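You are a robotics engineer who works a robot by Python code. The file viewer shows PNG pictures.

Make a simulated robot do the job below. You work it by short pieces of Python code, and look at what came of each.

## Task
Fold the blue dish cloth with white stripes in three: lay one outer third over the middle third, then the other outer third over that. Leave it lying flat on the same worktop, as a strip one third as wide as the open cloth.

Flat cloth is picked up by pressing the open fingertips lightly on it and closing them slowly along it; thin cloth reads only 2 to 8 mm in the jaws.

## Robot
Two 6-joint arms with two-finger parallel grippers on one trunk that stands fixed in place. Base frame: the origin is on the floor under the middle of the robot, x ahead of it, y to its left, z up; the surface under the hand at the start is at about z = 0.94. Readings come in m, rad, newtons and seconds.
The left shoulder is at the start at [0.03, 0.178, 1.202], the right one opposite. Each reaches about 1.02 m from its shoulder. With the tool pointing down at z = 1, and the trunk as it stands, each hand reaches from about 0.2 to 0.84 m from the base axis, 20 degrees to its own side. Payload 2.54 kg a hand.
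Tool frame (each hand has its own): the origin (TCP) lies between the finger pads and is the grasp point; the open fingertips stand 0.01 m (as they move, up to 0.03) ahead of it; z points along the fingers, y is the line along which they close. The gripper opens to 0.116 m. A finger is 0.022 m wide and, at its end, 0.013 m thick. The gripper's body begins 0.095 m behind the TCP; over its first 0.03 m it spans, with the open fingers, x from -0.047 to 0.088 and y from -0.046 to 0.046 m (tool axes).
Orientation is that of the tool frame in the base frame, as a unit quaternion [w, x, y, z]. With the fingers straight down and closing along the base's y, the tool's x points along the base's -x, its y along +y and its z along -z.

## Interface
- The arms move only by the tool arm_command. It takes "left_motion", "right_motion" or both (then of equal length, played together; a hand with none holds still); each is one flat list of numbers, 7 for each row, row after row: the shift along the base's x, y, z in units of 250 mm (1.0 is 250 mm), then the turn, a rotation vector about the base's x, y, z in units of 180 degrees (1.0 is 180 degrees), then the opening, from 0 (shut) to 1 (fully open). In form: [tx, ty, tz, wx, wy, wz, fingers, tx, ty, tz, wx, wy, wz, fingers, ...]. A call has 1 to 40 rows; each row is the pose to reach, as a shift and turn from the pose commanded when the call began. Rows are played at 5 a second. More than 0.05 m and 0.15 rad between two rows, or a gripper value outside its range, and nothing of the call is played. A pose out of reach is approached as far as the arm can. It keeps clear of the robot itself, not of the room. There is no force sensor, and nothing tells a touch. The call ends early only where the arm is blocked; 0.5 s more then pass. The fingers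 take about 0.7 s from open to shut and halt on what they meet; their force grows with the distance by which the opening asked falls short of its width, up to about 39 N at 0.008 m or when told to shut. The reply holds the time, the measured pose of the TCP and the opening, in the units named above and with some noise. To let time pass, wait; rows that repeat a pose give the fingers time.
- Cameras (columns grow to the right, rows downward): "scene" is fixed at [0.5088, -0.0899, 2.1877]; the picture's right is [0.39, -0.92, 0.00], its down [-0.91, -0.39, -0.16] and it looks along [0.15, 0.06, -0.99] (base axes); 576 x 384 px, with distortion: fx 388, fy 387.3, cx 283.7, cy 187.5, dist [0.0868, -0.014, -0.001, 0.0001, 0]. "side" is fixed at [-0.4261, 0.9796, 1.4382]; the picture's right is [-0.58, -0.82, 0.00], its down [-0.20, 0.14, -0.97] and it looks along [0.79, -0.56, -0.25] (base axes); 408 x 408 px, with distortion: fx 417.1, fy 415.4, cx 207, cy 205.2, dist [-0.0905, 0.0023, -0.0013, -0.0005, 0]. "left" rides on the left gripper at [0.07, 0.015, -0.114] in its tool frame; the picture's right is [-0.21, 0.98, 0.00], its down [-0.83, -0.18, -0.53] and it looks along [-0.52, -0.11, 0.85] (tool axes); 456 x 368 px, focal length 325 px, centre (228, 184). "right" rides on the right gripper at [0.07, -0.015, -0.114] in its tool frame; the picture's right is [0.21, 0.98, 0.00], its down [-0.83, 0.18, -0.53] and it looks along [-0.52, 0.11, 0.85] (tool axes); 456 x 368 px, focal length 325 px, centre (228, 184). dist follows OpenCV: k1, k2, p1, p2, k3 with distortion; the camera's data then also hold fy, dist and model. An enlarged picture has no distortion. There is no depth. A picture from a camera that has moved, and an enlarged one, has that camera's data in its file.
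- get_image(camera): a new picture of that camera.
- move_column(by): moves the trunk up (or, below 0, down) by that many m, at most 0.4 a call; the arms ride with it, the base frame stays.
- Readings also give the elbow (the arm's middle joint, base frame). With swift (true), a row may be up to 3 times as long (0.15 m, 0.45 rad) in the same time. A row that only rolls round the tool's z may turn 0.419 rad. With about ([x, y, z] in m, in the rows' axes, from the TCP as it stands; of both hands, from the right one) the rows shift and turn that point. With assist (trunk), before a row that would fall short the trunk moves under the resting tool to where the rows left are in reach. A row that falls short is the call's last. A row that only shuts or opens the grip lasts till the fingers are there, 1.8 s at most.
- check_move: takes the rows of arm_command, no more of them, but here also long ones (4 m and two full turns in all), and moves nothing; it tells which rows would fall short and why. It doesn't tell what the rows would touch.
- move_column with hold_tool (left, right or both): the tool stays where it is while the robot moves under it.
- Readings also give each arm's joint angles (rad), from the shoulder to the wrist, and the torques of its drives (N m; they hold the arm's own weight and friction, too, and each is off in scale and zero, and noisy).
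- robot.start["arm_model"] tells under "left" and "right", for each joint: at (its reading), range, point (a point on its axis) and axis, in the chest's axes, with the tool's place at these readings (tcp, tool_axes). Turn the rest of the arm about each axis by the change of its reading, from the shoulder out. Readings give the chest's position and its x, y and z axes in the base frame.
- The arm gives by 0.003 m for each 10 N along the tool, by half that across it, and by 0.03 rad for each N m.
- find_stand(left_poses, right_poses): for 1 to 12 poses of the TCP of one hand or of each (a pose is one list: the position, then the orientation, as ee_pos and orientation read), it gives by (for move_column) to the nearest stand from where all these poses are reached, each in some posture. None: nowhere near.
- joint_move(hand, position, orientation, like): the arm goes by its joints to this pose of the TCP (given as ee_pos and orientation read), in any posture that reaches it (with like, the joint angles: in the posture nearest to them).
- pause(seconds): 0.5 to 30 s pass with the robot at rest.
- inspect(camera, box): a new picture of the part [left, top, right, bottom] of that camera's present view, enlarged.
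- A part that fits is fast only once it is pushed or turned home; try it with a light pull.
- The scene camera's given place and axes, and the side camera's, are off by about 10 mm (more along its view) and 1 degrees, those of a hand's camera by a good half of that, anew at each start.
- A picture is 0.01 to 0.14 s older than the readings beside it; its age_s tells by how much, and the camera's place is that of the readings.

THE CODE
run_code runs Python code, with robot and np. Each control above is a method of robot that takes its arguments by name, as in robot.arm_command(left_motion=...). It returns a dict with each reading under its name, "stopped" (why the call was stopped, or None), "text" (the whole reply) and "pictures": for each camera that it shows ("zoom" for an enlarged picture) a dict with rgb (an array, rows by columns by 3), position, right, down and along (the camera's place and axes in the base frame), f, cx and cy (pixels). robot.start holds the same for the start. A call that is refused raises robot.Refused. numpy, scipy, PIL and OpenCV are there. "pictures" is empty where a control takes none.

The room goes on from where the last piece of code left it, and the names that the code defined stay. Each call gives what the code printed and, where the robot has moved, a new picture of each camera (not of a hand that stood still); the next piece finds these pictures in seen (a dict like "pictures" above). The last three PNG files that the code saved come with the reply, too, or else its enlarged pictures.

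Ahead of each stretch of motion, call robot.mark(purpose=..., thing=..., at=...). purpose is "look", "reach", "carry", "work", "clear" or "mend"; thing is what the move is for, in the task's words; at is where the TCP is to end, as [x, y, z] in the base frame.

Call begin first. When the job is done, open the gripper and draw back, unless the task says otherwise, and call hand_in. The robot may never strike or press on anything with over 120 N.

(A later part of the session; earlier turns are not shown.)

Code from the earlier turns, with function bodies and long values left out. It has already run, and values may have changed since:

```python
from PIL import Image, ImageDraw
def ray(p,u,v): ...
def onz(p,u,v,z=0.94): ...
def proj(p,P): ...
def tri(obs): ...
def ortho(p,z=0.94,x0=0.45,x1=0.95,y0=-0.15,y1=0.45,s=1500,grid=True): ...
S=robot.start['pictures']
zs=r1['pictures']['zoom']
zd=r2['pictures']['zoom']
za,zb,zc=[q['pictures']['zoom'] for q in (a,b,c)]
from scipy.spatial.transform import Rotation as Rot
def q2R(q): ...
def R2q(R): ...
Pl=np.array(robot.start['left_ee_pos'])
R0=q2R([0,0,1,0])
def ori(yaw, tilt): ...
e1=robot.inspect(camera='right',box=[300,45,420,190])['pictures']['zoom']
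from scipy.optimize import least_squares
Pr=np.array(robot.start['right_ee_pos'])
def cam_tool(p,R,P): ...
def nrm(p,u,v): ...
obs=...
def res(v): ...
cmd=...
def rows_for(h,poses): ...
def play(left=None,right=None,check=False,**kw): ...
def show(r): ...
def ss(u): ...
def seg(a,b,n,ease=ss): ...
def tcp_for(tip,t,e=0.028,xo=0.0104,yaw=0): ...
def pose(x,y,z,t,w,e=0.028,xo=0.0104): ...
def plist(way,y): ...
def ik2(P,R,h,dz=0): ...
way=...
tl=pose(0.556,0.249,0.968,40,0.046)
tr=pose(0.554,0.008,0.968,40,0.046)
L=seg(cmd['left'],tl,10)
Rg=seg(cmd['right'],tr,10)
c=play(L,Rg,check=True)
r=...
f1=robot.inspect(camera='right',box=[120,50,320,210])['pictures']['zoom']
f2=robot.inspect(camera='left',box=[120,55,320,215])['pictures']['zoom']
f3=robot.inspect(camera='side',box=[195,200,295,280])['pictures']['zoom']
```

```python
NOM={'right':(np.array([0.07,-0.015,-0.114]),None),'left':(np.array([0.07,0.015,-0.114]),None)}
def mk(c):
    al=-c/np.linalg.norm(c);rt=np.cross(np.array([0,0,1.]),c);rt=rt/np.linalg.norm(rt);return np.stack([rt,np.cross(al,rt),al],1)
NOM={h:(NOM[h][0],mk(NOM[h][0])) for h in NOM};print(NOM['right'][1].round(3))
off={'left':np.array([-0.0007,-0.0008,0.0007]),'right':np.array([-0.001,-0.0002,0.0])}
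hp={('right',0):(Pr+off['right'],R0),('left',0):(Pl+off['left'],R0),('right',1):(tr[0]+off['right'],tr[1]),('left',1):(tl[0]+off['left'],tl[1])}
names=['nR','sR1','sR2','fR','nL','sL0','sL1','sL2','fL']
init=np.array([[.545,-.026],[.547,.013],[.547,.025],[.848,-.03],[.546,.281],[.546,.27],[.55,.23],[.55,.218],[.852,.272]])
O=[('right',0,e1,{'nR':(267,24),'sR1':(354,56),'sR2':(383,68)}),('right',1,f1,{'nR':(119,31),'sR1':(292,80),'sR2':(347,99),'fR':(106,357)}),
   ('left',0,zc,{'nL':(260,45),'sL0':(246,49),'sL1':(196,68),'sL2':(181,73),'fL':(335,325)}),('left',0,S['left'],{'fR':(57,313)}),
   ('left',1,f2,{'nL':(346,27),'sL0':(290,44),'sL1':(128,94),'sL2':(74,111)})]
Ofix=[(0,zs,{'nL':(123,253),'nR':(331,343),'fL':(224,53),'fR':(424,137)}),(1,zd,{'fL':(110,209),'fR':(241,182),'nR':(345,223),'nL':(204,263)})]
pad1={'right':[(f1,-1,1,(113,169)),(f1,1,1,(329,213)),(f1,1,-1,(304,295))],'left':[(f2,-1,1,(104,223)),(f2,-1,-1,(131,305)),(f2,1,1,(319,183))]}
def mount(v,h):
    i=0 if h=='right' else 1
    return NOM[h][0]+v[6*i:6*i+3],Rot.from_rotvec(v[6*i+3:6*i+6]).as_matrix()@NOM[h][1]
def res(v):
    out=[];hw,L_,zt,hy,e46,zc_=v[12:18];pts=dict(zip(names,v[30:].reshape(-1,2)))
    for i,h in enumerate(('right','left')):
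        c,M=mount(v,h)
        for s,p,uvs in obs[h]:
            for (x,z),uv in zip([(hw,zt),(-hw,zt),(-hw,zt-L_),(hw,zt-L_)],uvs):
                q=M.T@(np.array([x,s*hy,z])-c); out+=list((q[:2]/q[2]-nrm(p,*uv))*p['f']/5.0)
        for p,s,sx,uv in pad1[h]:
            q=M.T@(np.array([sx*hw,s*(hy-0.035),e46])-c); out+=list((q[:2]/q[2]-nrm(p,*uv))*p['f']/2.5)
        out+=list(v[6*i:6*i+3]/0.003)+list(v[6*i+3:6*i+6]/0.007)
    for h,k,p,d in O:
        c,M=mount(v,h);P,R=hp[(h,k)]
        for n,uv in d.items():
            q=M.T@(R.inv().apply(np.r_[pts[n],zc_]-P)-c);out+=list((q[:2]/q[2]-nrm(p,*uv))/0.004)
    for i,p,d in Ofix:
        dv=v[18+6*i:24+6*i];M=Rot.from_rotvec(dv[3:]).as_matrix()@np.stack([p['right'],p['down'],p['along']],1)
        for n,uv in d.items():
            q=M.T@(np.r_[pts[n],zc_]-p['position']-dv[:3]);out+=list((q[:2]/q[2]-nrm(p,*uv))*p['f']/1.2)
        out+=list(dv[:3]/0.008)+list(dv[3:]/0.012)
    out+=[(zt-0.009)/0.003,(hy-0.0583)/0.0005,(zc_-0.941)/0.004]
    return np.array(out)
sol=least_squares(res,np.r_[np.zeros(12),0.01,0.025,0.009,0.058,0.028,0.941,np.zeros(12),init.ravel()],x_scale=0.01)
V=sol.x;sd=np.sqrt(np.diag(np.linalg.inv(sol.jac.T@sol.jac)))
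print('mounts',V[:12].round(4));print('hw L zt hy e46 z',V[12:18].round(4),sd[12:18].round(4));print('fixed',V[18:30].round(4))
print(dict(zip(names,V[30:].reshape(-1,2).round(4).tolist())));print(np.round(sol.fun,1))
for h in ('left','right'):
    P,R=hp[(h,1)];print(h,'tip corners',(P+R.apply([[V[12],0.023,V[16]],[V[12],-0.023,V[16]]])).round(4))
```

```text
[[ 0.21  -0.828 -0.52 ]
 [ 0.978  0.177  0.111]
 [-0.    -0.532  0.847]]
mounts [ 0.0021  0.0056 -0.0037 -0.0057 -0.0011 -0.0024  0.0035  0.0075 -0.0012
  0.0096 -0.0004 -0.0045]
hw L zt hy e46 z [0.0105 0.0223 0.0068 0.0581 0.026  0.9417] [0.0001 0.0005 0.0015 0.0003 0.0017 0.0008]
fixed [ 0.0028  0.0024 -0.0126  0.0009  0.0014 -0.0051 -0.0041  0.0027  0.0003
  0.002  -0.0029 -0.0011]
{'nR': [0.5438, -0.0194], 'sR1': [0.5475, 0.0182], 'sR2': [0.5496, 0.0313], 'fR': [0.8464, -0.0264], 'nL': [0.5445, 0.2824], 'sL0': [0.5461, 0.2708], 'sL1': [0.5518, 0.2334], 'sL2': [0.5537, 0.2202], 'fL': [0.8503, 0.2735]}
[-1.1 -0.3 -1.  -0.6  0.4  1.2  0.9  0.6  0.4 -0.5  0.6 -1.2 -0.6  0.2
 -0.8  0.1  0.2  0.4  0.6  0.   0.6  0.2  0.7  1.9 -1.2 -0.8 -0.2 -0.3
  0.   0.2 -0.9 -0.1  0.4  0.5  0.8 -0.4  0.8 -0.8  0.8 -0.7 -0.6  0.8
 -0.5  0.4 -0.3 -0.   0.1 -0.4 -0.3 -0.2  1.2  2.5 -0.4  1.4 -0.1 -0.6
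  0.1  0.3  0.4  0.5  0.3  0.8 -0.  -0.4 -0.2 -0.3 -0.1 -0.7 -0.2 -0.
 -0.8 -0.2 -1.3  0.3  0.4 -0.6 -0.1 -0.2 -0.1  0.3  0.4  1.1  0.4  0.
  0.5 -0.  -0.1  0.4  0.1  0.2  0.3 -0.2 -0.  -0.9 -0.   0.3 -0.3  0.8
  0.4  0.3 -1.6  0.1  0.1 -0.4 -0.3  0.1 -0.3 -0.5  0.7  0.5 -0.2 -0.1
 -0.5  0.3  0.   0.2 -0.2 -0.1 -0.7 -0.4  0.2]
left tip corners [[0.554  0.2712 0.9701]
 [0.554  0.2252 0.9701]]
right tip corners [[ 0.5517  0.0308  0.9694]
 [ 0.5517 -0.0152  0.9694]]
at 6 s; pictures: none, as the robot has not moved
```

```python
E=0.026;XO=0.0105
def pose(x,y,z,t,w,yaw=0):
    P,R=tcp_for([x,y,z],t,E,XO,yaw);return (P,R,w)
def PZ(h,x,y,z,t,w):
    P,R,w=pose(x,y,z,t,w);return (P-off[h],R,w)
gl=[0.561,0.2485];gr=[0.559,0.0125]
robot.mark(purpose='reach',thing='near corners of the blue dish cloth',at=[0.552,0.249,0.968])
r=play(seg(cmd['left'],PZ('left',*gl,0.9435,40,0.046),5),seg(cmd['right'],PZ('right',*gr,0.9435,40,0.046),5))
```

```text
t 7.1 stopped None chest [0.0024, 0.0001, 1.1011]
left pos [0.5536, 0.2465, 0.9725] err mm [ 0.6 -2.8  3. ] rot err [-0.001  0.     0.002] open 0.0461 
   tq [0.14, -15.33, -0.24, -8.38, 0.01, -1.16, -0.14] q [0.185, 0.29, 0.0, 2.602, 0.152, 0.883, -0.237]
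right pos [0.5502, 0.0138, 0.9712] err mm [-1.1  1.1  1. ] rot err [-0.002 -0.002 -0.005] open 0.0457 
   tq [-1.69, -15.8, -0.46, -9.1, -0.48, -0.91, 0.05] q [-0.489, 0.367, 0.0, 2.557, -0.38, 0.965, 0.613]
at 7 s; pictures: scene, right, left, side
```

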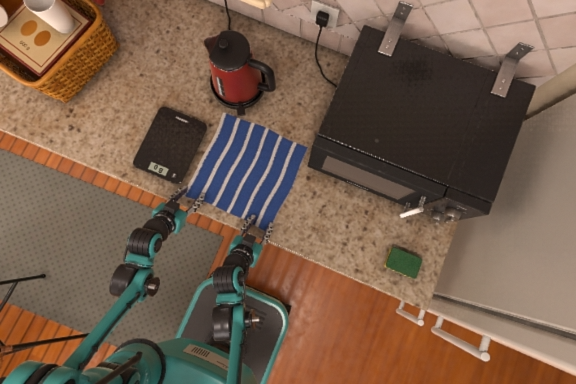

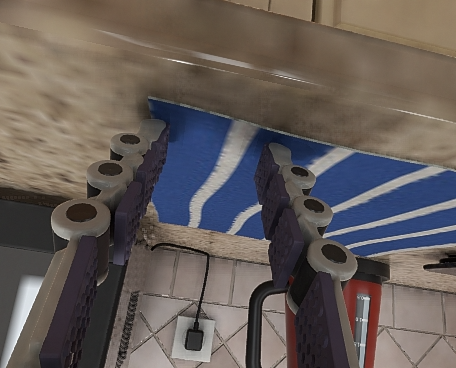

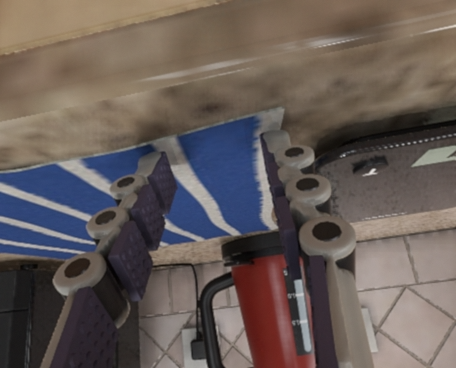

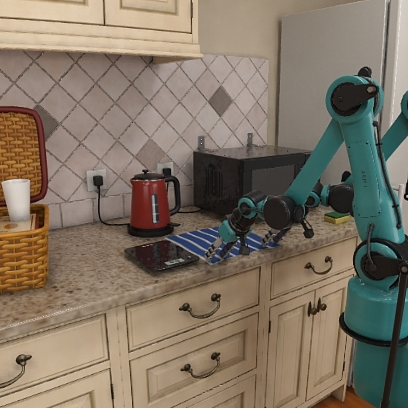

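```python
r=play(seg(cmd['left'],PZ('left',*gl,0.9405,40,0.046),2),seg(cmd['right'],PZ('right',*gr,0.9405,40,0.046),2))
g1=robot.inspect(camera='right',box=[130,80,310,200])['pictures']['zoom']
g2=robot.inspect(camera='left',box=[130,90,310,210])['pictures']['zoom']
```

```text
t 7.7 stopped None chest [0.0022, 0.0005, 1.1017]
left pos [0.5531, 0.2465, 0.9721] err mm [ 0.1 -2.8  5.6] rot err [-0.003 -0.004  0.003] open 0.0461 
   tq [1.09, -14.89, -0.22, -6.18, -0.4, 0.96, -0.39] q [0.187, 0.297, 0.0, 2.611, 0.157, 0.881, -0.241]
right pos [0.5492, 0.0113, 0.9714] err mm [-2.1 -1.4  4.2] rot err [ 0.001 -0.009 -0.002] open 0.0459 
   tq [-0.47, -14.66, -0.28, -6.89, -0.13, 0.39, -0.01] q [-0.487, 0.37, 0.0, 2.564, -0.38, 0.962, 0.611]
at 8 s; pictures: scene, side, 108_zoom.png, 109_zoom.png
```

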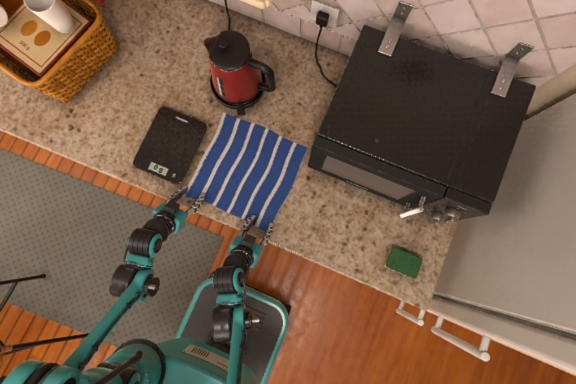

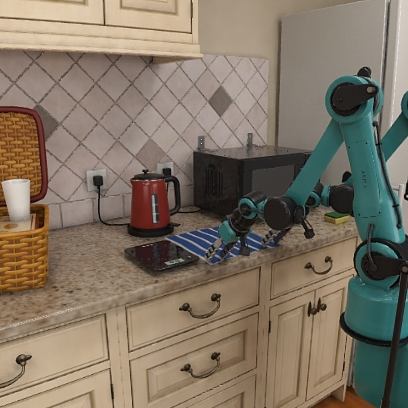

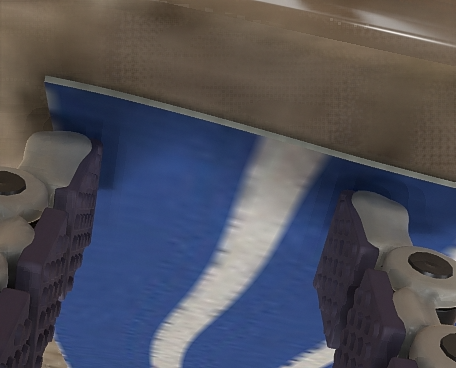

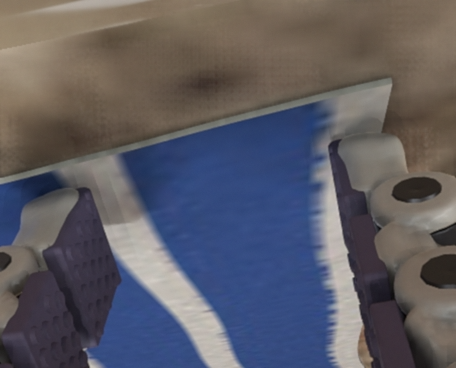

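```python
robot.mark(purpose='reach',thing='near corners of the blue dish cloth',at=[0.553,0.229,0.968])
def pinch(h,g,z,t,w0,dy,n=11):
    out=[]
    for i in range(1,n+2):
        w=max(0,w0*(1-i/n));u=min(1,(i-1)/n)
        out.append(PZ(h,g[0],g[1]+dy*u,z,t,w))
    out.append(out[-1]);return out
r=play(pinch('left',gl,0.9412,40,0.046,-0.019),pinch('right',gr,0.9408,40,0.046,0.019))
g1=robot.inspect(camera='right',box=[130,60,330,220])['pictures']['zoom']
g2=robot.inspect(camera='left',box=[130,60,330,220])['pictures']['zoom']
g3=robot.inspect(camera='scene',box=[160,100,340,250])['pictures']['zoom']
```

```text
t 10.9 stopped None chest [0.0025, 0.0006, 1.1014]
left pos [0.5532, 0.2317, 0.9692] err mm [0.2 1.4 2. ] rot err [-0.001 -0.004  0.002] open 0.0025 
   tq [-0.73, -14.62, -0.25, -7.94, 0.06, -0.3, -0.16] q [0.14, 0.291, 0.0, 2.616, 0.117, 0.876, -0.182]
right pos [0.5484, 0.0301, 0.97] err mm [-2.9 -1.6  2.5] rot err [-0.007  0.     0.002] open 0.0025 
   tq [-2.13, -14.92, -0.29, -8.17, -0.11, -0.45, 0.03] q [-0.525, 0.387, 0.0, 2.55, -0.403, 0.983, 0.648]
at 11 s; pictures: scene, right, left, side, 112_zoom.png, 113_zoom.png, 114_zoom.png
```

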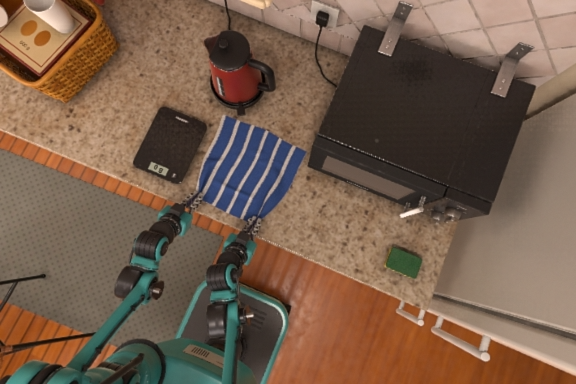

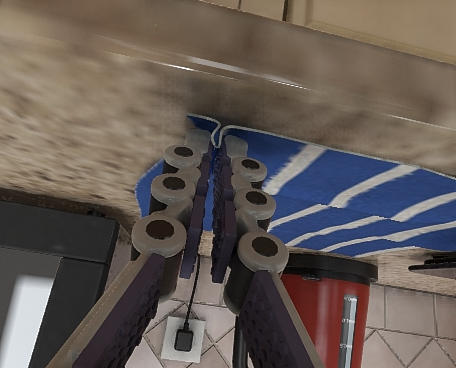

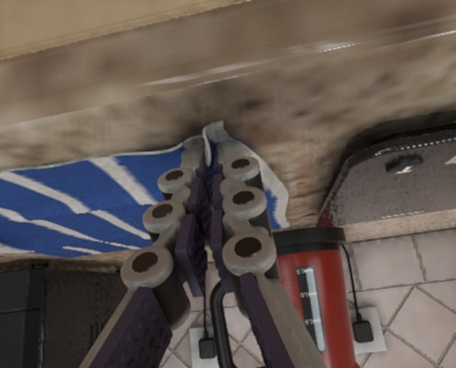

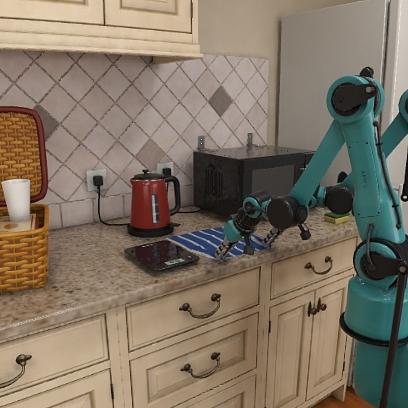

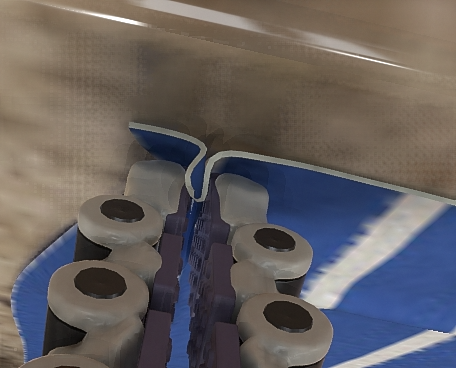

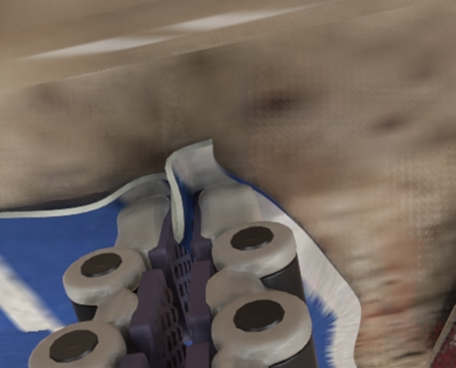

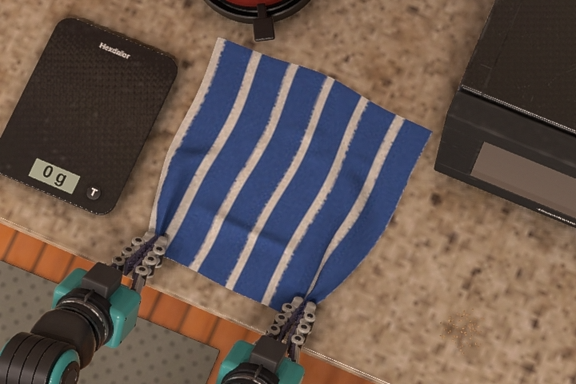

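```python
from scipy.interpolate import PchipInterpolator, CubicSpline
def path(keys,n,ease=ss):
    K=np.array(keys,float)  # x,y,z,t,w
    d=np.r_[0,np.cumsum(np.linalg.norm(np.diff(K[:,[0,2]],axis=0),axis=1)+1e-4)];d/=d[-1]
    f=PchipInterpolator(d,K);return [f(ease(i/n)) for i in range(1,n+1)]
yl,yr=0.2295,0.0315
keys=[(0.560,0,0.941,40,0),(0.555,0,0.949,39.5,0),(0.525,0,0.958,36,0),(0.457,0,0.970,24,0)]
pp=path(keys,11)
L=[PZ('left',p[0]+0.001,yl,p[2],p[3],0) for p in pp];Rg=[PZ('right',p[0]-0.001,yr,p[2],p[3],0) for p in pp]
c=play(L,Rg,check=True);print(c)
if c.startswith('every'):
    robot.mark(purpose='work',thing='blue dish cloth: draw it clear of the kettle and microwave',at=[float(v) for v in L[-1][0]])
    r=play(L,Rg)
    g3=robot.inspect(camera='scene',box=[140,110,340,280])['pictures']['zoom']
    ortho(g3,z=0.942,x0=0.40,x1=0.9).save('o1.png')
    g4=robot.inspect(camera='side',box=[165,190,315,300])['pictures']['zoom']
    Image.fromarray(g4['rgb']).resize((816,816),Image.LANCZOS).save('o2.png')
```

```text
every row is in reach
t 13.7 stopped None chest [0.0015, 0.0002, 1.1016]
left pos [0.4572, 0.2272, 0.9988] err mm [-0.5 -3.1  1.5] rot err [-0.002 -0.004 -0.   ] open 0.0025 
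   tq [0.05, -11.17, 0.12, -10.48, 0.04, -0.7, -0.18] q [0.152, -0.007, 0.0, 2.36, 0.07, 1.152, -0.168]
right pos [0.4536, 0.0318, 0.9982] err mm [-2.4  0.1  0.2] rot err [0.    0.006 0.   ] open 0.0025 
   tq [-0.86, -12.77, -0.32, -10.72, -0.44, -0.67, -0.03] q [-0.574, 0.145, 0.0, 2.342, -0.236, 1.225, 0.616]
at 14 s; pictures: scene, right, left, side, o1.png, o2.png
```

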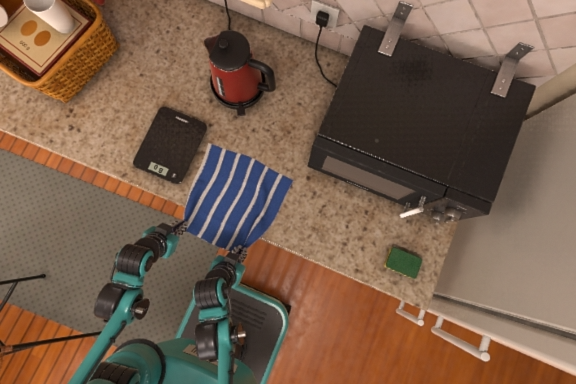

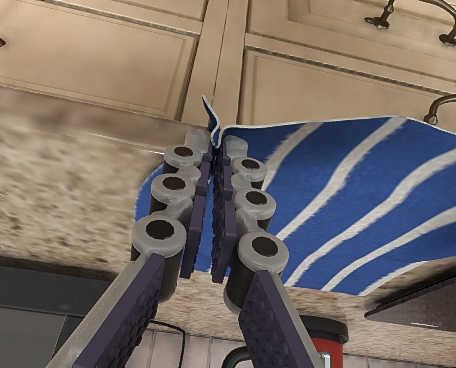

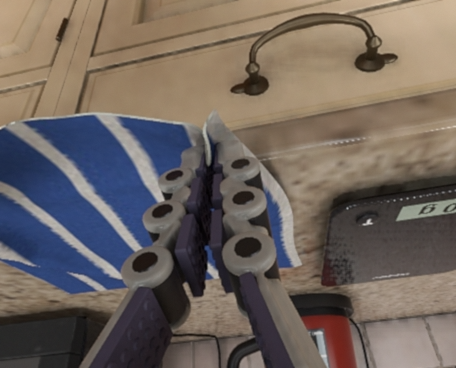

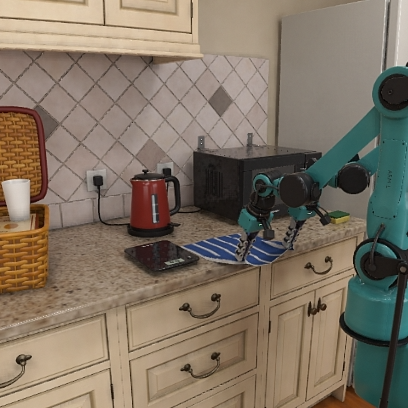

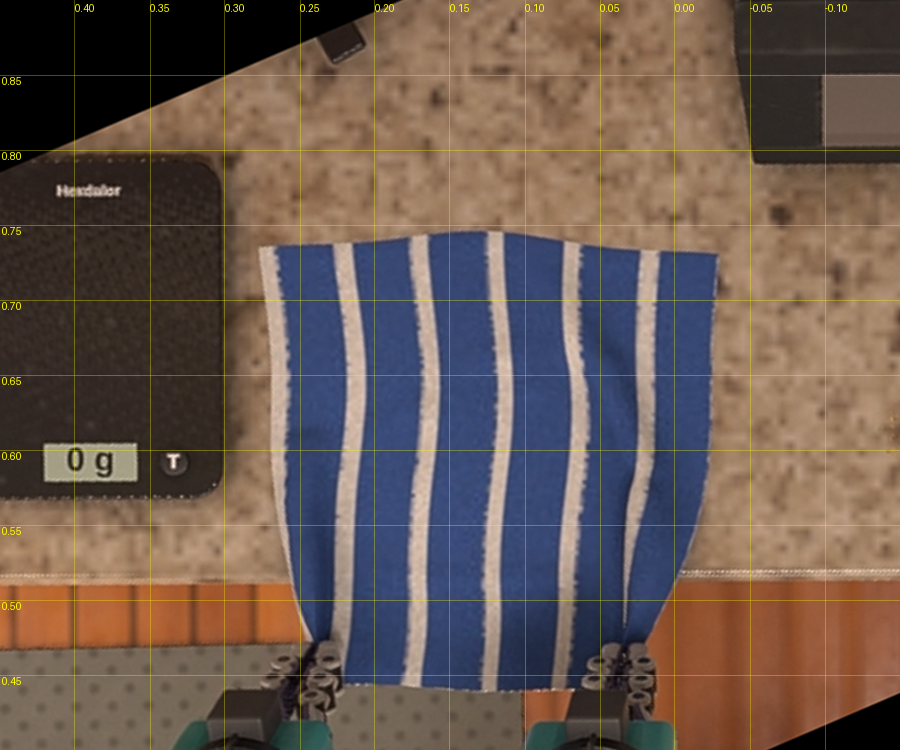

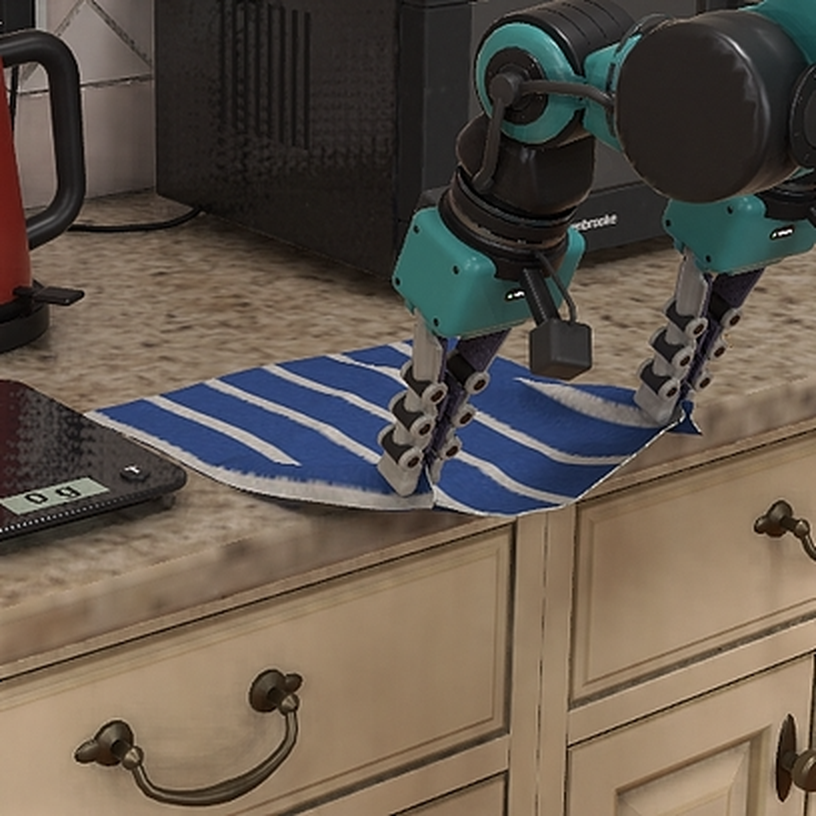

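```python
keys=[(0.457,0,0.970,24,0),(0.472,0.002,1.003,16,0),(0.505,0.004,1.032,6,0),(0.545,0.005,1.040,-4,0),(0.585,0.005,1.025,-12,0)]
pp=path(keys,13)
L=[PZ('left',p[0]+0.001,yl+p[1],p[2],p[3],0) for p in pp];Rg=[PZ('right',p[0]-0.001,yr-p[1],p[2],p[3],0) for p in pp]
c=play(L,Rg,check=True);print(c)
def look(sb=[140,110,340,280],db=[165,190,315,300]):
    global g3,g4
    g3=robot.inspect(camera='scene',box=sb)['pictures']['zoom']
    ortho(g3,z=0.942,x0=0.45,x1=0.85,y0=-0.1,y1=0.35,s=2000).save('o1.png')
    g4=robot.inspect(camera='side',box=db)['pictures']['zoom']
    Image.fromarray(g4['rgb']).resize((816,816),Image.LANCZOS).save('o2.png')
if c.startswith('every'):
    robot.mark(purpose='work',thing='blue dish cloth: fold the near third over the middle',at=[0.63,0.234,0.985])
    r=play(L,Rg);look()
```

```text
every row is in reach
t 17.1 stopped None chest [0.0047, 0.0008, 1.1018]
left pos [0.6009, 0.2335, 1.0481] err mm [-1.5 -1.8  0.6] rot err [-0.002  0.001 -0.002] open 0.0025 
   tq [0.3, -26.23, -0.34, -12.28, -0.17, 0.35, -0.21] q [0.091, 0.632, 0.0, 1.871, -0.016, 1.777, -0.093]
right pos [0.5997, 0.0266, 1.0485] err mm [-1.  -0.1  0.3] rot err [ 0.002  0.001 -0.002] open 0.0025 
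   tq [-1.24, -24.82, -0.53, -11.88, 0.0, 0.18, 0.01] q [-0.319, 0.716, 0.0, 1.812, 0.066, 1.768, 0.326]
at 17 s; pictures: scene, right, left, side, o1.png, o2.png
```

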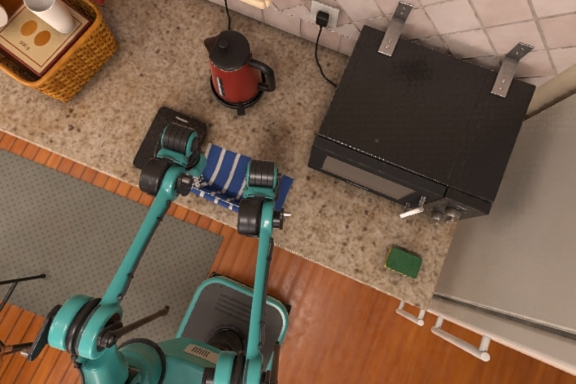

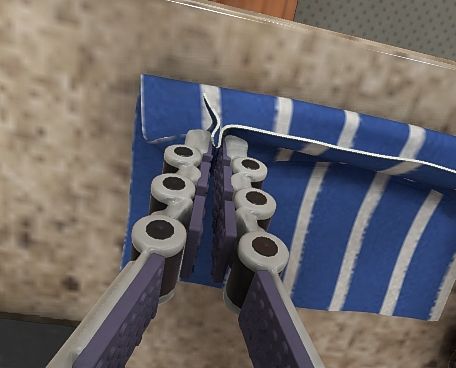

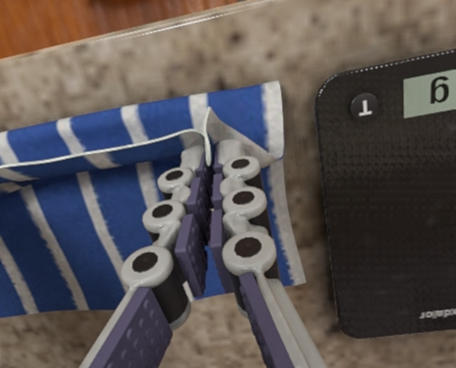

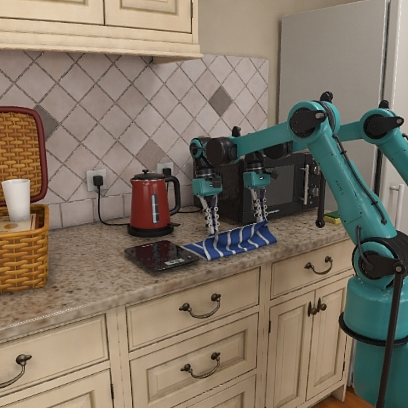

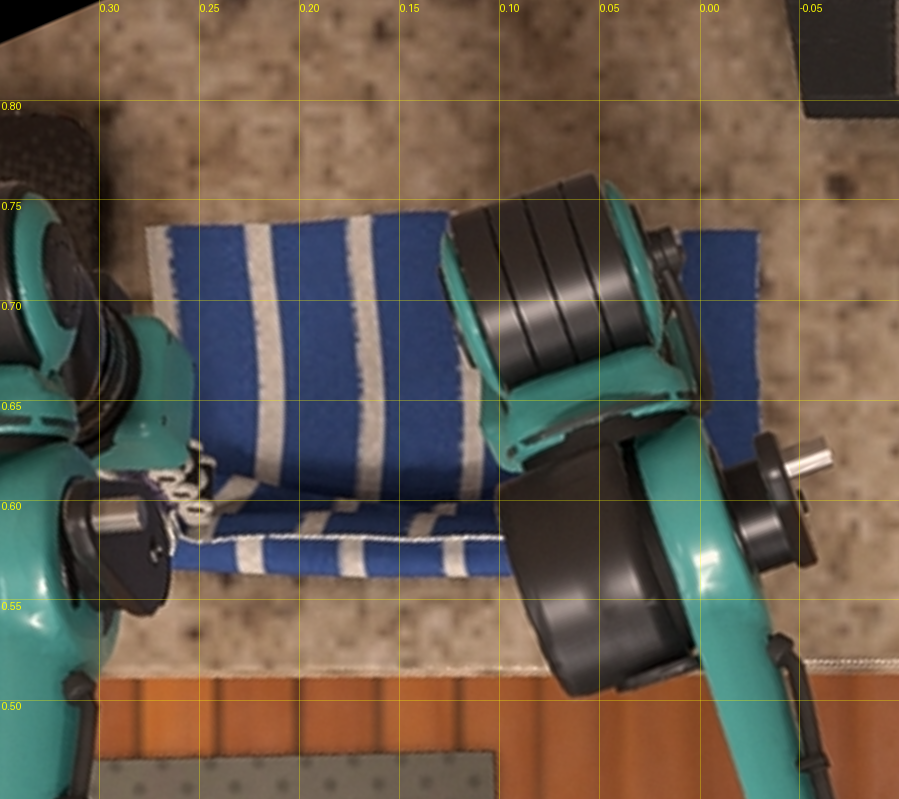

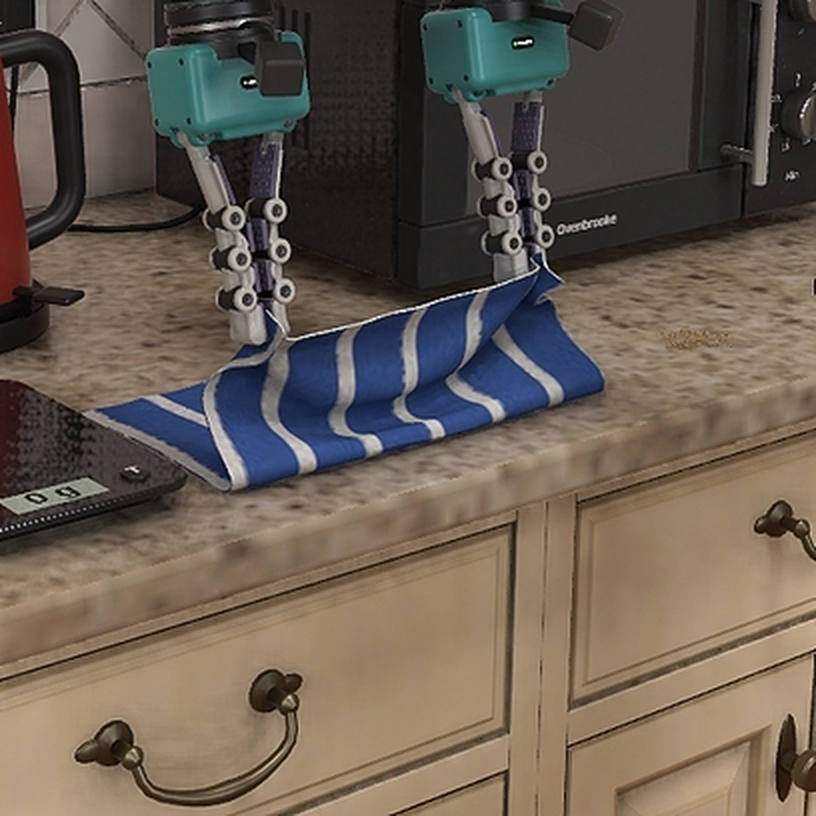

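```python
def hcam(h,p,r=None):
    c,M=mount(V,h);P=cmd[h][0]+off[h];R=cmd[h][1];q=dict(p);Mb=R.as_matrix()@M
    q['position']=P+R.apply(c);q['right'],q['down'],q['along']=Mb[:,0],Mb[:,1],Mb[:,2];return q
def fcam(i,p):
    dv=V[18+6*i:24+6*i];M=Rot.from_rotvec(dv[3:]).as_matrix()@np.stack([p['right'],p['down'],p['along']],1);q=dict(p)
    q['position']=np.array(p['position'])+dv[:3];q['right'],q['down'],q['along']=M[:,0],M[:,1],M[:,2];return q
lc=hcam('left',seen['left']);rc=hcam('right',seen['right']);sd_=fcam(1,g4)
print('L fold',tri([(lc,280,82),(sd_,115,245)]));print('L belly',tri([(lc,283,160),(sd_,102,195)]))
print('R fold',tri([(rc,141,75),(sd_,302,193)]));print('R belly',tri([(rc,145,140),(sd_,277,152)]))
print('far',onz(lc,304,283,0.942),onz(rc,440,320,0.942))
k1=robot.inspect(camera='side',box=[195,220,265,275])
k2=robot.inspect(camera='left',box=[150,70,310,200])
k3=robot.inspect(camera='right',box=[120,60,300,200])
```

```text
L fold (array([0.56943259, 0.27606657, 0.94497734]), [0.0016137065271374334, 0.0016137065271375638])
L belly (array([0.60876522, 0.26711416, 0.99370995]), [0.001851488610791889, 0.0018514886107917903])
R fold (array([ 0.570454  , -0.02785217,  0.94595076]), [0.000805705878913838, 0.0008057058789137365])
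R belly (array([ 0.6011802 , -0.01108051,  0.99777853]), [0.00020092144043591908, 0.0002009214404358088])
far [0.73792682 0.27388354 0.942     ] [0.73612515 0.27629847 0.942     ]
at 17 s; pictures: 126_zoom.png, 127_zoom.png, 128_zoom.png
```

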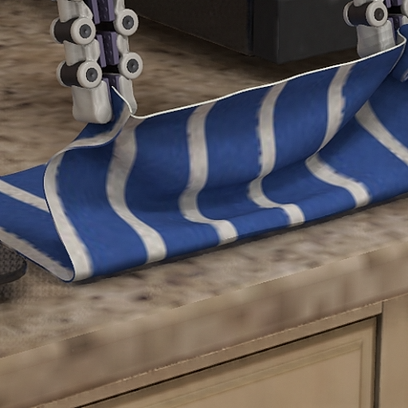

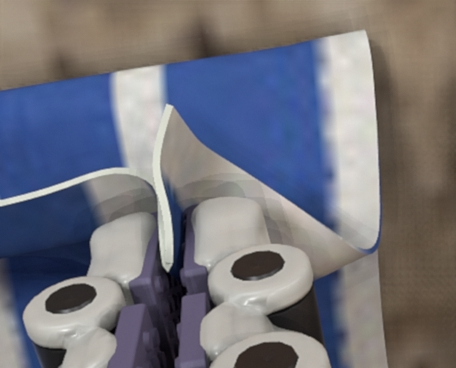

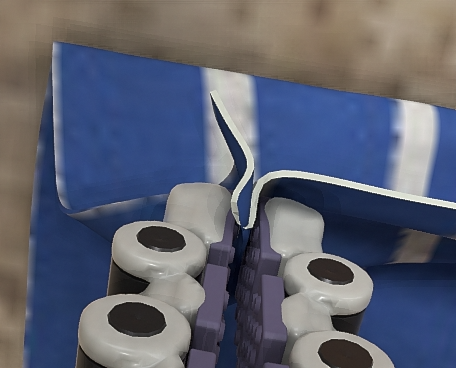

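```python
import shutil, time, os, scipy
print(shutil.which('gcc'), shutil.which('cc'), shutil.which('g++'), os.cpu_count(), scipy.__version__, np.__version__)
```

```text
None None None 2 1.16.1 2.3.5
at 17 s; pictures: none, as the robot has not moved
```

```python
src=r'''
import numpy as np, scipy.sparse as sp, copy
from scipy.spatial.transform import Rotation as Rot
from PIL import Image, ImageDraw
class Cloth:
    def __init__(s,N=17,size=0.305,x0=0.545,y0=-0.022,ell=0.009,k=6e5,kd=1.0,mu=0.6,diag=0,damp=2.0,seed=0):
        s.N=N;s.h=h=size/(N-1);s.mu=mu;s.damp=damp;s.k=k
        I,J=np.meshgrid(np.arange(N),np.arange(N),indexing='ij')
        s.U=np.stack([I.ravel()*h,J.ravel()*h],1);rng=np.random.default_rng(seed)
        X=np.c_[s.U+[x0,y0],np.zeros(N*N)]
        X[:,0]+=0.004*np.sin(s.U[:,1]*24+rng.uniform(0,6));X[:,1]+=0.004*np.sin(s.U[:,0]*22+rng.uniform(0,6))
        T=[]
        for i in range(N-1):
            for j in range(N-1):
                a,b,c,d=i*N+j,(i+1)*N+j,(i+1)*N+j+1,i*N+j+1
                f=diag if diag<2 else (i+j)%2
                T+=[(a,b,c),(a,c,d)] if f==0 else [(a,b,d),(b,c,d)]
        s.T=np.array(T);ed={}
        for t in T:
            for q in range(3):
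                ed.setdefault(tuple(sorted((t[q],t[(q+1)%3]))),[]).append(t[(q+2)%3])
        s.E=np.array(list(ed));n=N*N;m=len(s.E)
        s.D=sp.csr_matrix((np.r_[np.ones(m),-np.ones(m)],(np.r_[np.arange(m),np.arange(m)],np.r_[s.E[:,1],s.E[:,0]])),shape=(m,n));s.Dt=s.D.T.tocsr()
        s.L0=np.linalg.norm(s.D@X,axis=1);isd=np.abs(s.D@s.U).min(1)>1e-6;s.ke=np.where(isd,k*kd,k)
        Q=np.zeros((n,n))
        def cot(u,v): return u@v/np.linalg.norm(np.cross(u,v))
        for (a,b),o in ed.items():
            if len(o)<2: continue
            c,d=o;e0=X[b]-X[a];c01=cot(e0,X[c]-X[a]);c02=cot(e0,X[d]-X[a]);c03=cot(-e0,X[c]-X[b]);c04=cot(-e0,X[d]-X[b])
            K=np.array([c03+c04,c01+c02,-c01-c03,-c02-c04]);ix=[a,b,c,d];Q[np.ix_(ix,ix)]+=np.outer(K,K)/(h*h)
        s.Q=sp.csr_matrix(Q*9.81*ell**3/(h*h))
        s.Z=0.942;X[:,2]=s.Z+rng.uniform(0,2e-4,n);s.X=X;s.V=np.zeros_like(X);s.dt=5e-4;s.att=[];s.pads=[];s.front=0.517
    def bary(s,u,v):
        N,h=s.N,s.h;i=min(int(u/h),N-2);j=min(int(v/h),N-2);a=u/h-i;b=v/h-j;w=np.zeros(N*N)
        w[i*N+j]=(1-a)*(1-b);w[(i+1)*N+j]=a*(1-b);w[i*N+j+1]=(1-a)*b;w[(i+1)*N+j+1]=a*b;return w
    def run(s,T,fn=None):
        n=int(T/s.dt);dt=s.dt
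        for it in range(n):
            if fn is not None and it%4==0: fn(s,(it+4)/n)
            X,V=s.X,s.V
            d=s.D@X;L=np.sqrt((d*d).sum(1));d/=L[:,None]
            f=s.ke*((L-s.L0)+2e-4*((s.D@V)*d).sum(1))
            A=-(s.Dt@(d*f[:,None]))-s.Q@(X+0.01*V)-s.damp*V;A[:,2]-=9.81
            for W,Wt,tg in s.att: A+=Wt@(1.5e5*(tg-W@X)-60*(W@V))
            for P,R,w in s.pads:
                l=(X-P)@R;m=(np.abs(l[:,0])<0.016)&(l[:,2]<0.027)&(l[:,2]>-0.04)&(np.abs(l[:,1])>w/2)&(np.abs(l[:,1])<w/2+0.006)&(X[:,2]>s.Z+0.003)
                if m.any(): A[m]-=np.outer(1e5*np.sign(l[m,1])*(np.abs(l[m,1])-w/2),R[:,1])
            V+=dt*A
            pen=s.Z-(X[:,2]+dt*V[:,2]);m=(pen>0)&(X[:,0]>s.front)&(pen<0.01)
            jn=pen[m]/dt;V[m,2]+=jn;vt=V[m,:2];sp_=np.sqrt((vt*vt).sum(1))+1e-12
            V[m,:2]=vt*np.maximum(0,1-s.mu*jn/sp_)[:,None]
            X+=dt*V
    def grab(s,P,R):
        pts=[];loc=[]
        for u in np.arange(0,s.h*(s.N-1)+1e-6,s.h/2):
            for v in np.arange(0,s.h*(s.N-1)+1e-6,s.h/2):
                w=s.bary(u,v);l=(w@s.X-P)@R
                if abs(l[0])<0.0125 and -0.01<l[2]<0.0265 and abs(l[1])<0.005 and (w@s.X)[2]>s.Z+0.003: pts.append(w);loc.append(l)
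        W=sp.csr_matrix(np.array(pts));return W,W.T.tocsr(),np.array(loc)
def draw(c,view='top',size=400,ctr=(0.62,0.13,0.97),sc=1000):
    if view=='top': r,d=np.array([0,-1,0.]),np.array([-1,0,0.])
    elif view=='side': r,d=np.array([-0.5771,-0.8167,0]),np.array([-0.33,0.23,-0.915])
    else: r,d=np.array([-1,0,0.]),np.array([0,0,-1.])
    a=np.cross(r,d);X=c.X-ctr;uv=np.stack([X@r,X@d],1)*sc+size/2;im=Image.new('RGB',(size,size),(190,170,140));D=ImageDraw.Draw(im)
    n=np.cross(X[c.T[:,1]]-X[c.T[:,0]],X[c.T[:,2]]-X[c.T[:,0]]);n/=np.linalg.norm(n,axis=1)[:,None]
    key=(X[c.T].mean(1)@a)
    if view=='top': key=key-np.abs(c.U[c.T].mean(1)[:,0]-0.17)*0.01
    for t in np.argsort(-key):
        sh=0.45+0.55*abs(n[t]@np.array([-0.3,0.3,0.9]));col=np.array([60,90,200]) if n[t]@a<0 else np.array([220,130,60])
        D.polygon([tuple(p) for p in uv[c.T[t]]],fill=tuple((col*sh).astype(int)),outline=(30,30,30))
    return im
def sheet(ims,nc):
    w,h=ims[0].size;o=Image.new('RGB',(w*nc,h*((len(ims)+nc-1)//nc)))
    for i,m in enumerate(ims):o.paste(m,((i%nc)*w,(i//nc)*h))
    return o
'''
open('clothmodel.py','w').write(src);exec(src)
def sim_pinch(c,hands,T=0.8):
    # hands: list of (pose0,pose1,w0)
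    info=[]
    for (P0,R,w0),(P1,_,_) in hands:
        Rm=R.as_matrix();Ws=[];ls=[]
        for sg in (-1,1):
            tip=P0+Rm@np.array([XO if abs(Rm[2,0])>0.05 else 0,sg*(w0/2+0.003),E])
            i=np.argmin(np.linalg.norm(c.X[:,:2]-tip[:2],axis=1));u=np.clip(c.U[i]+tip[:2]-c.X[i,:2],0,c.h*(c.N-1));Ws.append(c.bary(*u))
        W=sp.csr_matrix(np.array(Ws));info.append((W,W.T.tocsr(),W@c.X,P0,P1,Rm,w0))
        mid=(W@c.X).mean(0);c.X[:,2]+=0.003*np.exp(-np.sum((c.X[:,:2]-mid[:2])**2,1)/0.015**2)
    def fn(s,u):
        s.att=[];s.pads=[]
        for W,Wt,t0,P0,P1,Rm,w0 in info:
            w=w0*(1-u)+0.0025*u;tg=t0+(P1-P0)*u+np.outer([1,-1],Rm[:,1])*(w0-w)/2;tg[:,2]=s.Z
            s.att.append((W,Wt,tg));s.pads.append((P0+(P1-P0)*u,Rm,w))
    c.run(T,fn);c.run(0.1)
    c.grips=[c.grab(i[4],i[5]) for i in info];c.pads=[];c.hp=[(i[4],Rot.from_matrix(i[5])) for i in info]
def sim_move(c,paths,T):
    from scipy.spatial.transform import Slerp
    n=400;tr_=[]
    for hp_,p in zip(c.hp,paths):
        Ps=np.array([hp_[0]]+[q[0] for q in p]);Rs=Rot.concatenate([hp_[1]]+[q[1] for q in p]);t=np.linspace(0,1,len(Ps));tt=np.linspace(0,1,n+1)
        tr_.append((np.stack([np.interp(tt,t,Ps[:,k]) for k in range(3)],1),Slerp(t,Rs)(tt).as_matrix()))
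    def fn(s,u):
        i=min(n,int(round(u*n)));s.att=[(g[0],g[1],t[0][i]+g[2]@t[1][i].T) for g,t in zip(s.grips,tr_)]
    c.run(T,fn);c.run(0.15);c.hp=[(p[-1][0],p[-1][1]) for p in paths]
def replay(**kw):
    c=Cloth(**kw);ims=[]
    sim_pinch(c,[(pose(0.561,0.2485,0.942,40,0.046),pose(0.561,0.2295,0.942,40,0)),(pose(0.559,0.0125,0.942,40,0.046),pose(0.559,0.0315,0.942,40,0))])
    ims.append(draw(c,'top',ctr=(0.68,0.13,0.97)))
    for keys,T in (([(0.560,0,0.941,40,0),(0.555,0,0.949,39.5,0),(0.525,0,0.958,36,0),(0.457,0,0.970,24,0)],1.0),([(0.457,0,0.970,24,0),(0.472,0.002,1.003,16,0),(0.505,0.004,1.032,6,0),(0.545,0.005,1.040,-4,0),(0.585,0.005,1.025,-12,0)],1.5)):
        pp=path(keys,12);sim_move(c,[[pose(p[0]+0.001,yl+p[1],p[2],p[3],0) for p in pp],[pose(p[0]-0.001,yr-p[1],p[2],p[3],0) for p in pp]],T)
        ims.append(draw(c,'side',ctr=(0.58,0.13,0.97)))
    ims.append(draw(c,'y',sc=1500));return c,ims
t0=time.time();allims=[];cs=[]
for kw in (dict(ell=0.007),dict(ell=0.012),dict(ell=0.012,kd=0.02)):
    c,ims=replay(**kw);allims+=ims;cs.append(c);print(kw,[len(g[2]) for g in c.grips],c.X[:,0].max(),time.time()-t0)
sheet(allims,4).save('s.png')
```

```text
Traceback (most recent call last):
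  File "code22", line 115, in <module>
    c,ims=replay(**kw);allims+=ims;cs.append(c);print(kw,[len(g[2]) for g in c.grips],c.X[:,0].max(),time.time()-t0)
          ~~~~~~^^^^^^
  File "code22", line 110, in replay
    pp=path(keys,12);sim_move(c,[[pose(p[0]+0.001,yl+p[1],p[2],p[3],0) for p in pp],[pose(p[0]-0.001,yr-p[1],p[2],p[3],0) for p in pp]],T)
                     ~~~~~~~~^^^^^^^^^^^^^^^^^^^^^^^^^^^^^^^^^^^^^^^^^^^^^^^^^^^^^^^^^^^^^^^^^^^^^^^^^^^^^^^^^^^^^^^^^^^^^^^^^^^^^^^^^^^^^
  File "code22", line 104, in sim_move
    c.run(T,fn);c.run(0.15);c.hp=[(p[-1][0],p[-1][1]) for p in paths]
    ~~~~~^^^^^^
  File "code22", line 103, in fn
    i=min(n,int(round(u*n)));s.att=[(g[0],g[1],t[0][i]+g[2]@t[1][i].T) for g,t in zip(s.grips,tr_)]
                                                       ~~~~^~~~~~~~~~
ValueError: matmul: Input operand 1 has a mismatch in its core dimension 0, with gufunc signature (n?,k),(k,m?)->(n?,m?) (size 3 is different from 0)
at 17 s; pictures: none, as the robot has not moved
```

```python
c=Cloth(ell=0.007)
sim_pinch(c,[(pose(0.561,0.2485,0.942,40,0.046),pose(0.561,0.2295,0.942,40,0)),(pose(0.559,0.0125,0.942,40,0.046),pose(0.559,0.0315,0.942,40,0))])
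print([len(g[2]) for g in c.grips]);np.set_printoptions(suppress=True,linewidth=150)
for i in (0,1,2): print(c.X.reshape(17,17,3)[i,[0,1,2,3,4,12,13,14,15,16]].round(3).T)
sheet([draw(c,'top',ctr=(0.68,0.13,0.97)),draw(c,'side')],2).save('s.png')
```

```text
[0, 0]
[[ 0.54   0.539  0.539  0.541  0.543  0.547  0.544  0.541  0.539  0.54 ]
 [-0.009  0.009  0.026  0.044  0.061  0.203  0.22   0.237  0.255  0.274]
 [ 0.942  0.942  0.942  0.942  0.942  0.942  0.942  0.942  0.942  0.942]]
[[ 0.558  0.558  0.559  0.561  0.562  0.566  0.563  0.561  0.56   0.559]
 [-0.005  0.011  0.027  0.043  0.061  0.205  0.223  0.239  0.254  0.271]
 [ 0.942  0.942  0.942  0.942  0.942  0.942  0.942  0.942  0.942  0.942]]
[[ 0.576  0.578  0.578  0.58   0.581  0.585  0.582  0.58   0.578  0.576]
 [-0.012  0.007  0.025  0.042  0.06   0.206  0.224  0.241  0.259  0.277]
 [ 0.942  0.942  0.942  0.942  0.942  0.942  0.942  0.942  0.942  0.942]]
at 17 s; pictures: s.png
```

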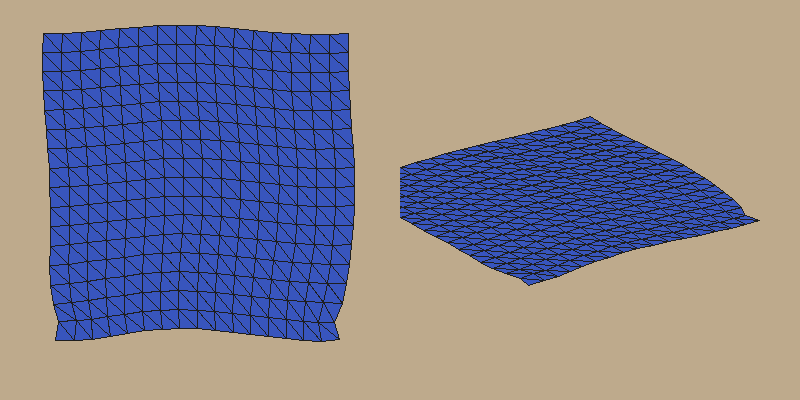

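```python
src=src.replace("1.5e5*(tg-W@X)-60*(W@V)","5e5*(tg-W@X)-150*(W@V)").replace("A[:,2]-=9.81","A[:,2]+=s.up-9.81").replace("s.dt=5e-4;","s.dt=5e-4;s.up=0;")
exec(src)
def sim_pinch(c,hands,T=0.8):
    info=[];up=np.zeros(c.N**2)
    for (P0,R,w0),(P1,_,_) in hands:
        Rm=R.as_matrix();Ws=[]
        for sg in (-1,1):
            tip=P0+Rm@np.array([XO if abs(Rm[2,0])>0.05 else 0,sg*(w0/2+0.002),E])
            i=np.argmin(np.linalg.norm(c.X[:,:2]-tip[:2],axis=1));u=np.clip(c.U[i]+tip[:2]-c.X[i,:2],0,c.h*(c.N-1));Ws.append(c.bary(*u))
        W=sp.csr_matrix(np.array(Ws));info.append((W,W.T.tocsr(),W@c.X,P0,P1,Rm,w0))
        mid=(W@c.X).mean(0);up+=400*np.exp(-np.sum((c.X[:,:2]-mid[:2])**2,1)/0.013**2)
    def fn(s,u):
        s.att=[];s.pads=[];s.up=up*(u<0.25)
        for W,Wt,t0,P0,P1,Rm,w0 in info:
            w=w0*(1-u)+0.0025*u;tg=t0+(P1-P0)*u+np.outer([1,-1],Rm[:,1])*(w0-w)/2;tg[:,2]=s.Z+0.001
            s.att.append((W,Wt,tg));s.pads.append((P0+(P1-P0)*u,Rm,w))
    c.run(T,fn);c.run(0.1)
    c.grips=[c.grab(i[4],i[5]) for i in info];c.pads=[];c.hp=[(i[4],Rot.from_matrix(i[5])) for i in info]
t0=time.time();allims=[];cs=[]
for kw in (dict(ell=0.007),dict(ell=0.012),dict(ell=0.012,kd=0.02)):
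  try:
    c,ims=replay(**kw);allims+=ims;cs.append(c);print(kw,[len(g[2]) for g in c.grips],c.X[:,0].max(),time.time()-t0)
  except Exception as e: print(e)
sheet(allims,4).save('s.png')
```

```text
{'ell': 0.007} [10, 7] 0.7495872765786875 2.1651358604431152
{'ell': 0.012} [10, 7] 0.7506994226249639 4.425341844558716
{'ell': 0.012, 'kd': 0.02} [10, 8] 0.7542357000074622 6.559845209121704
at 17 s; pictures: s.png
```

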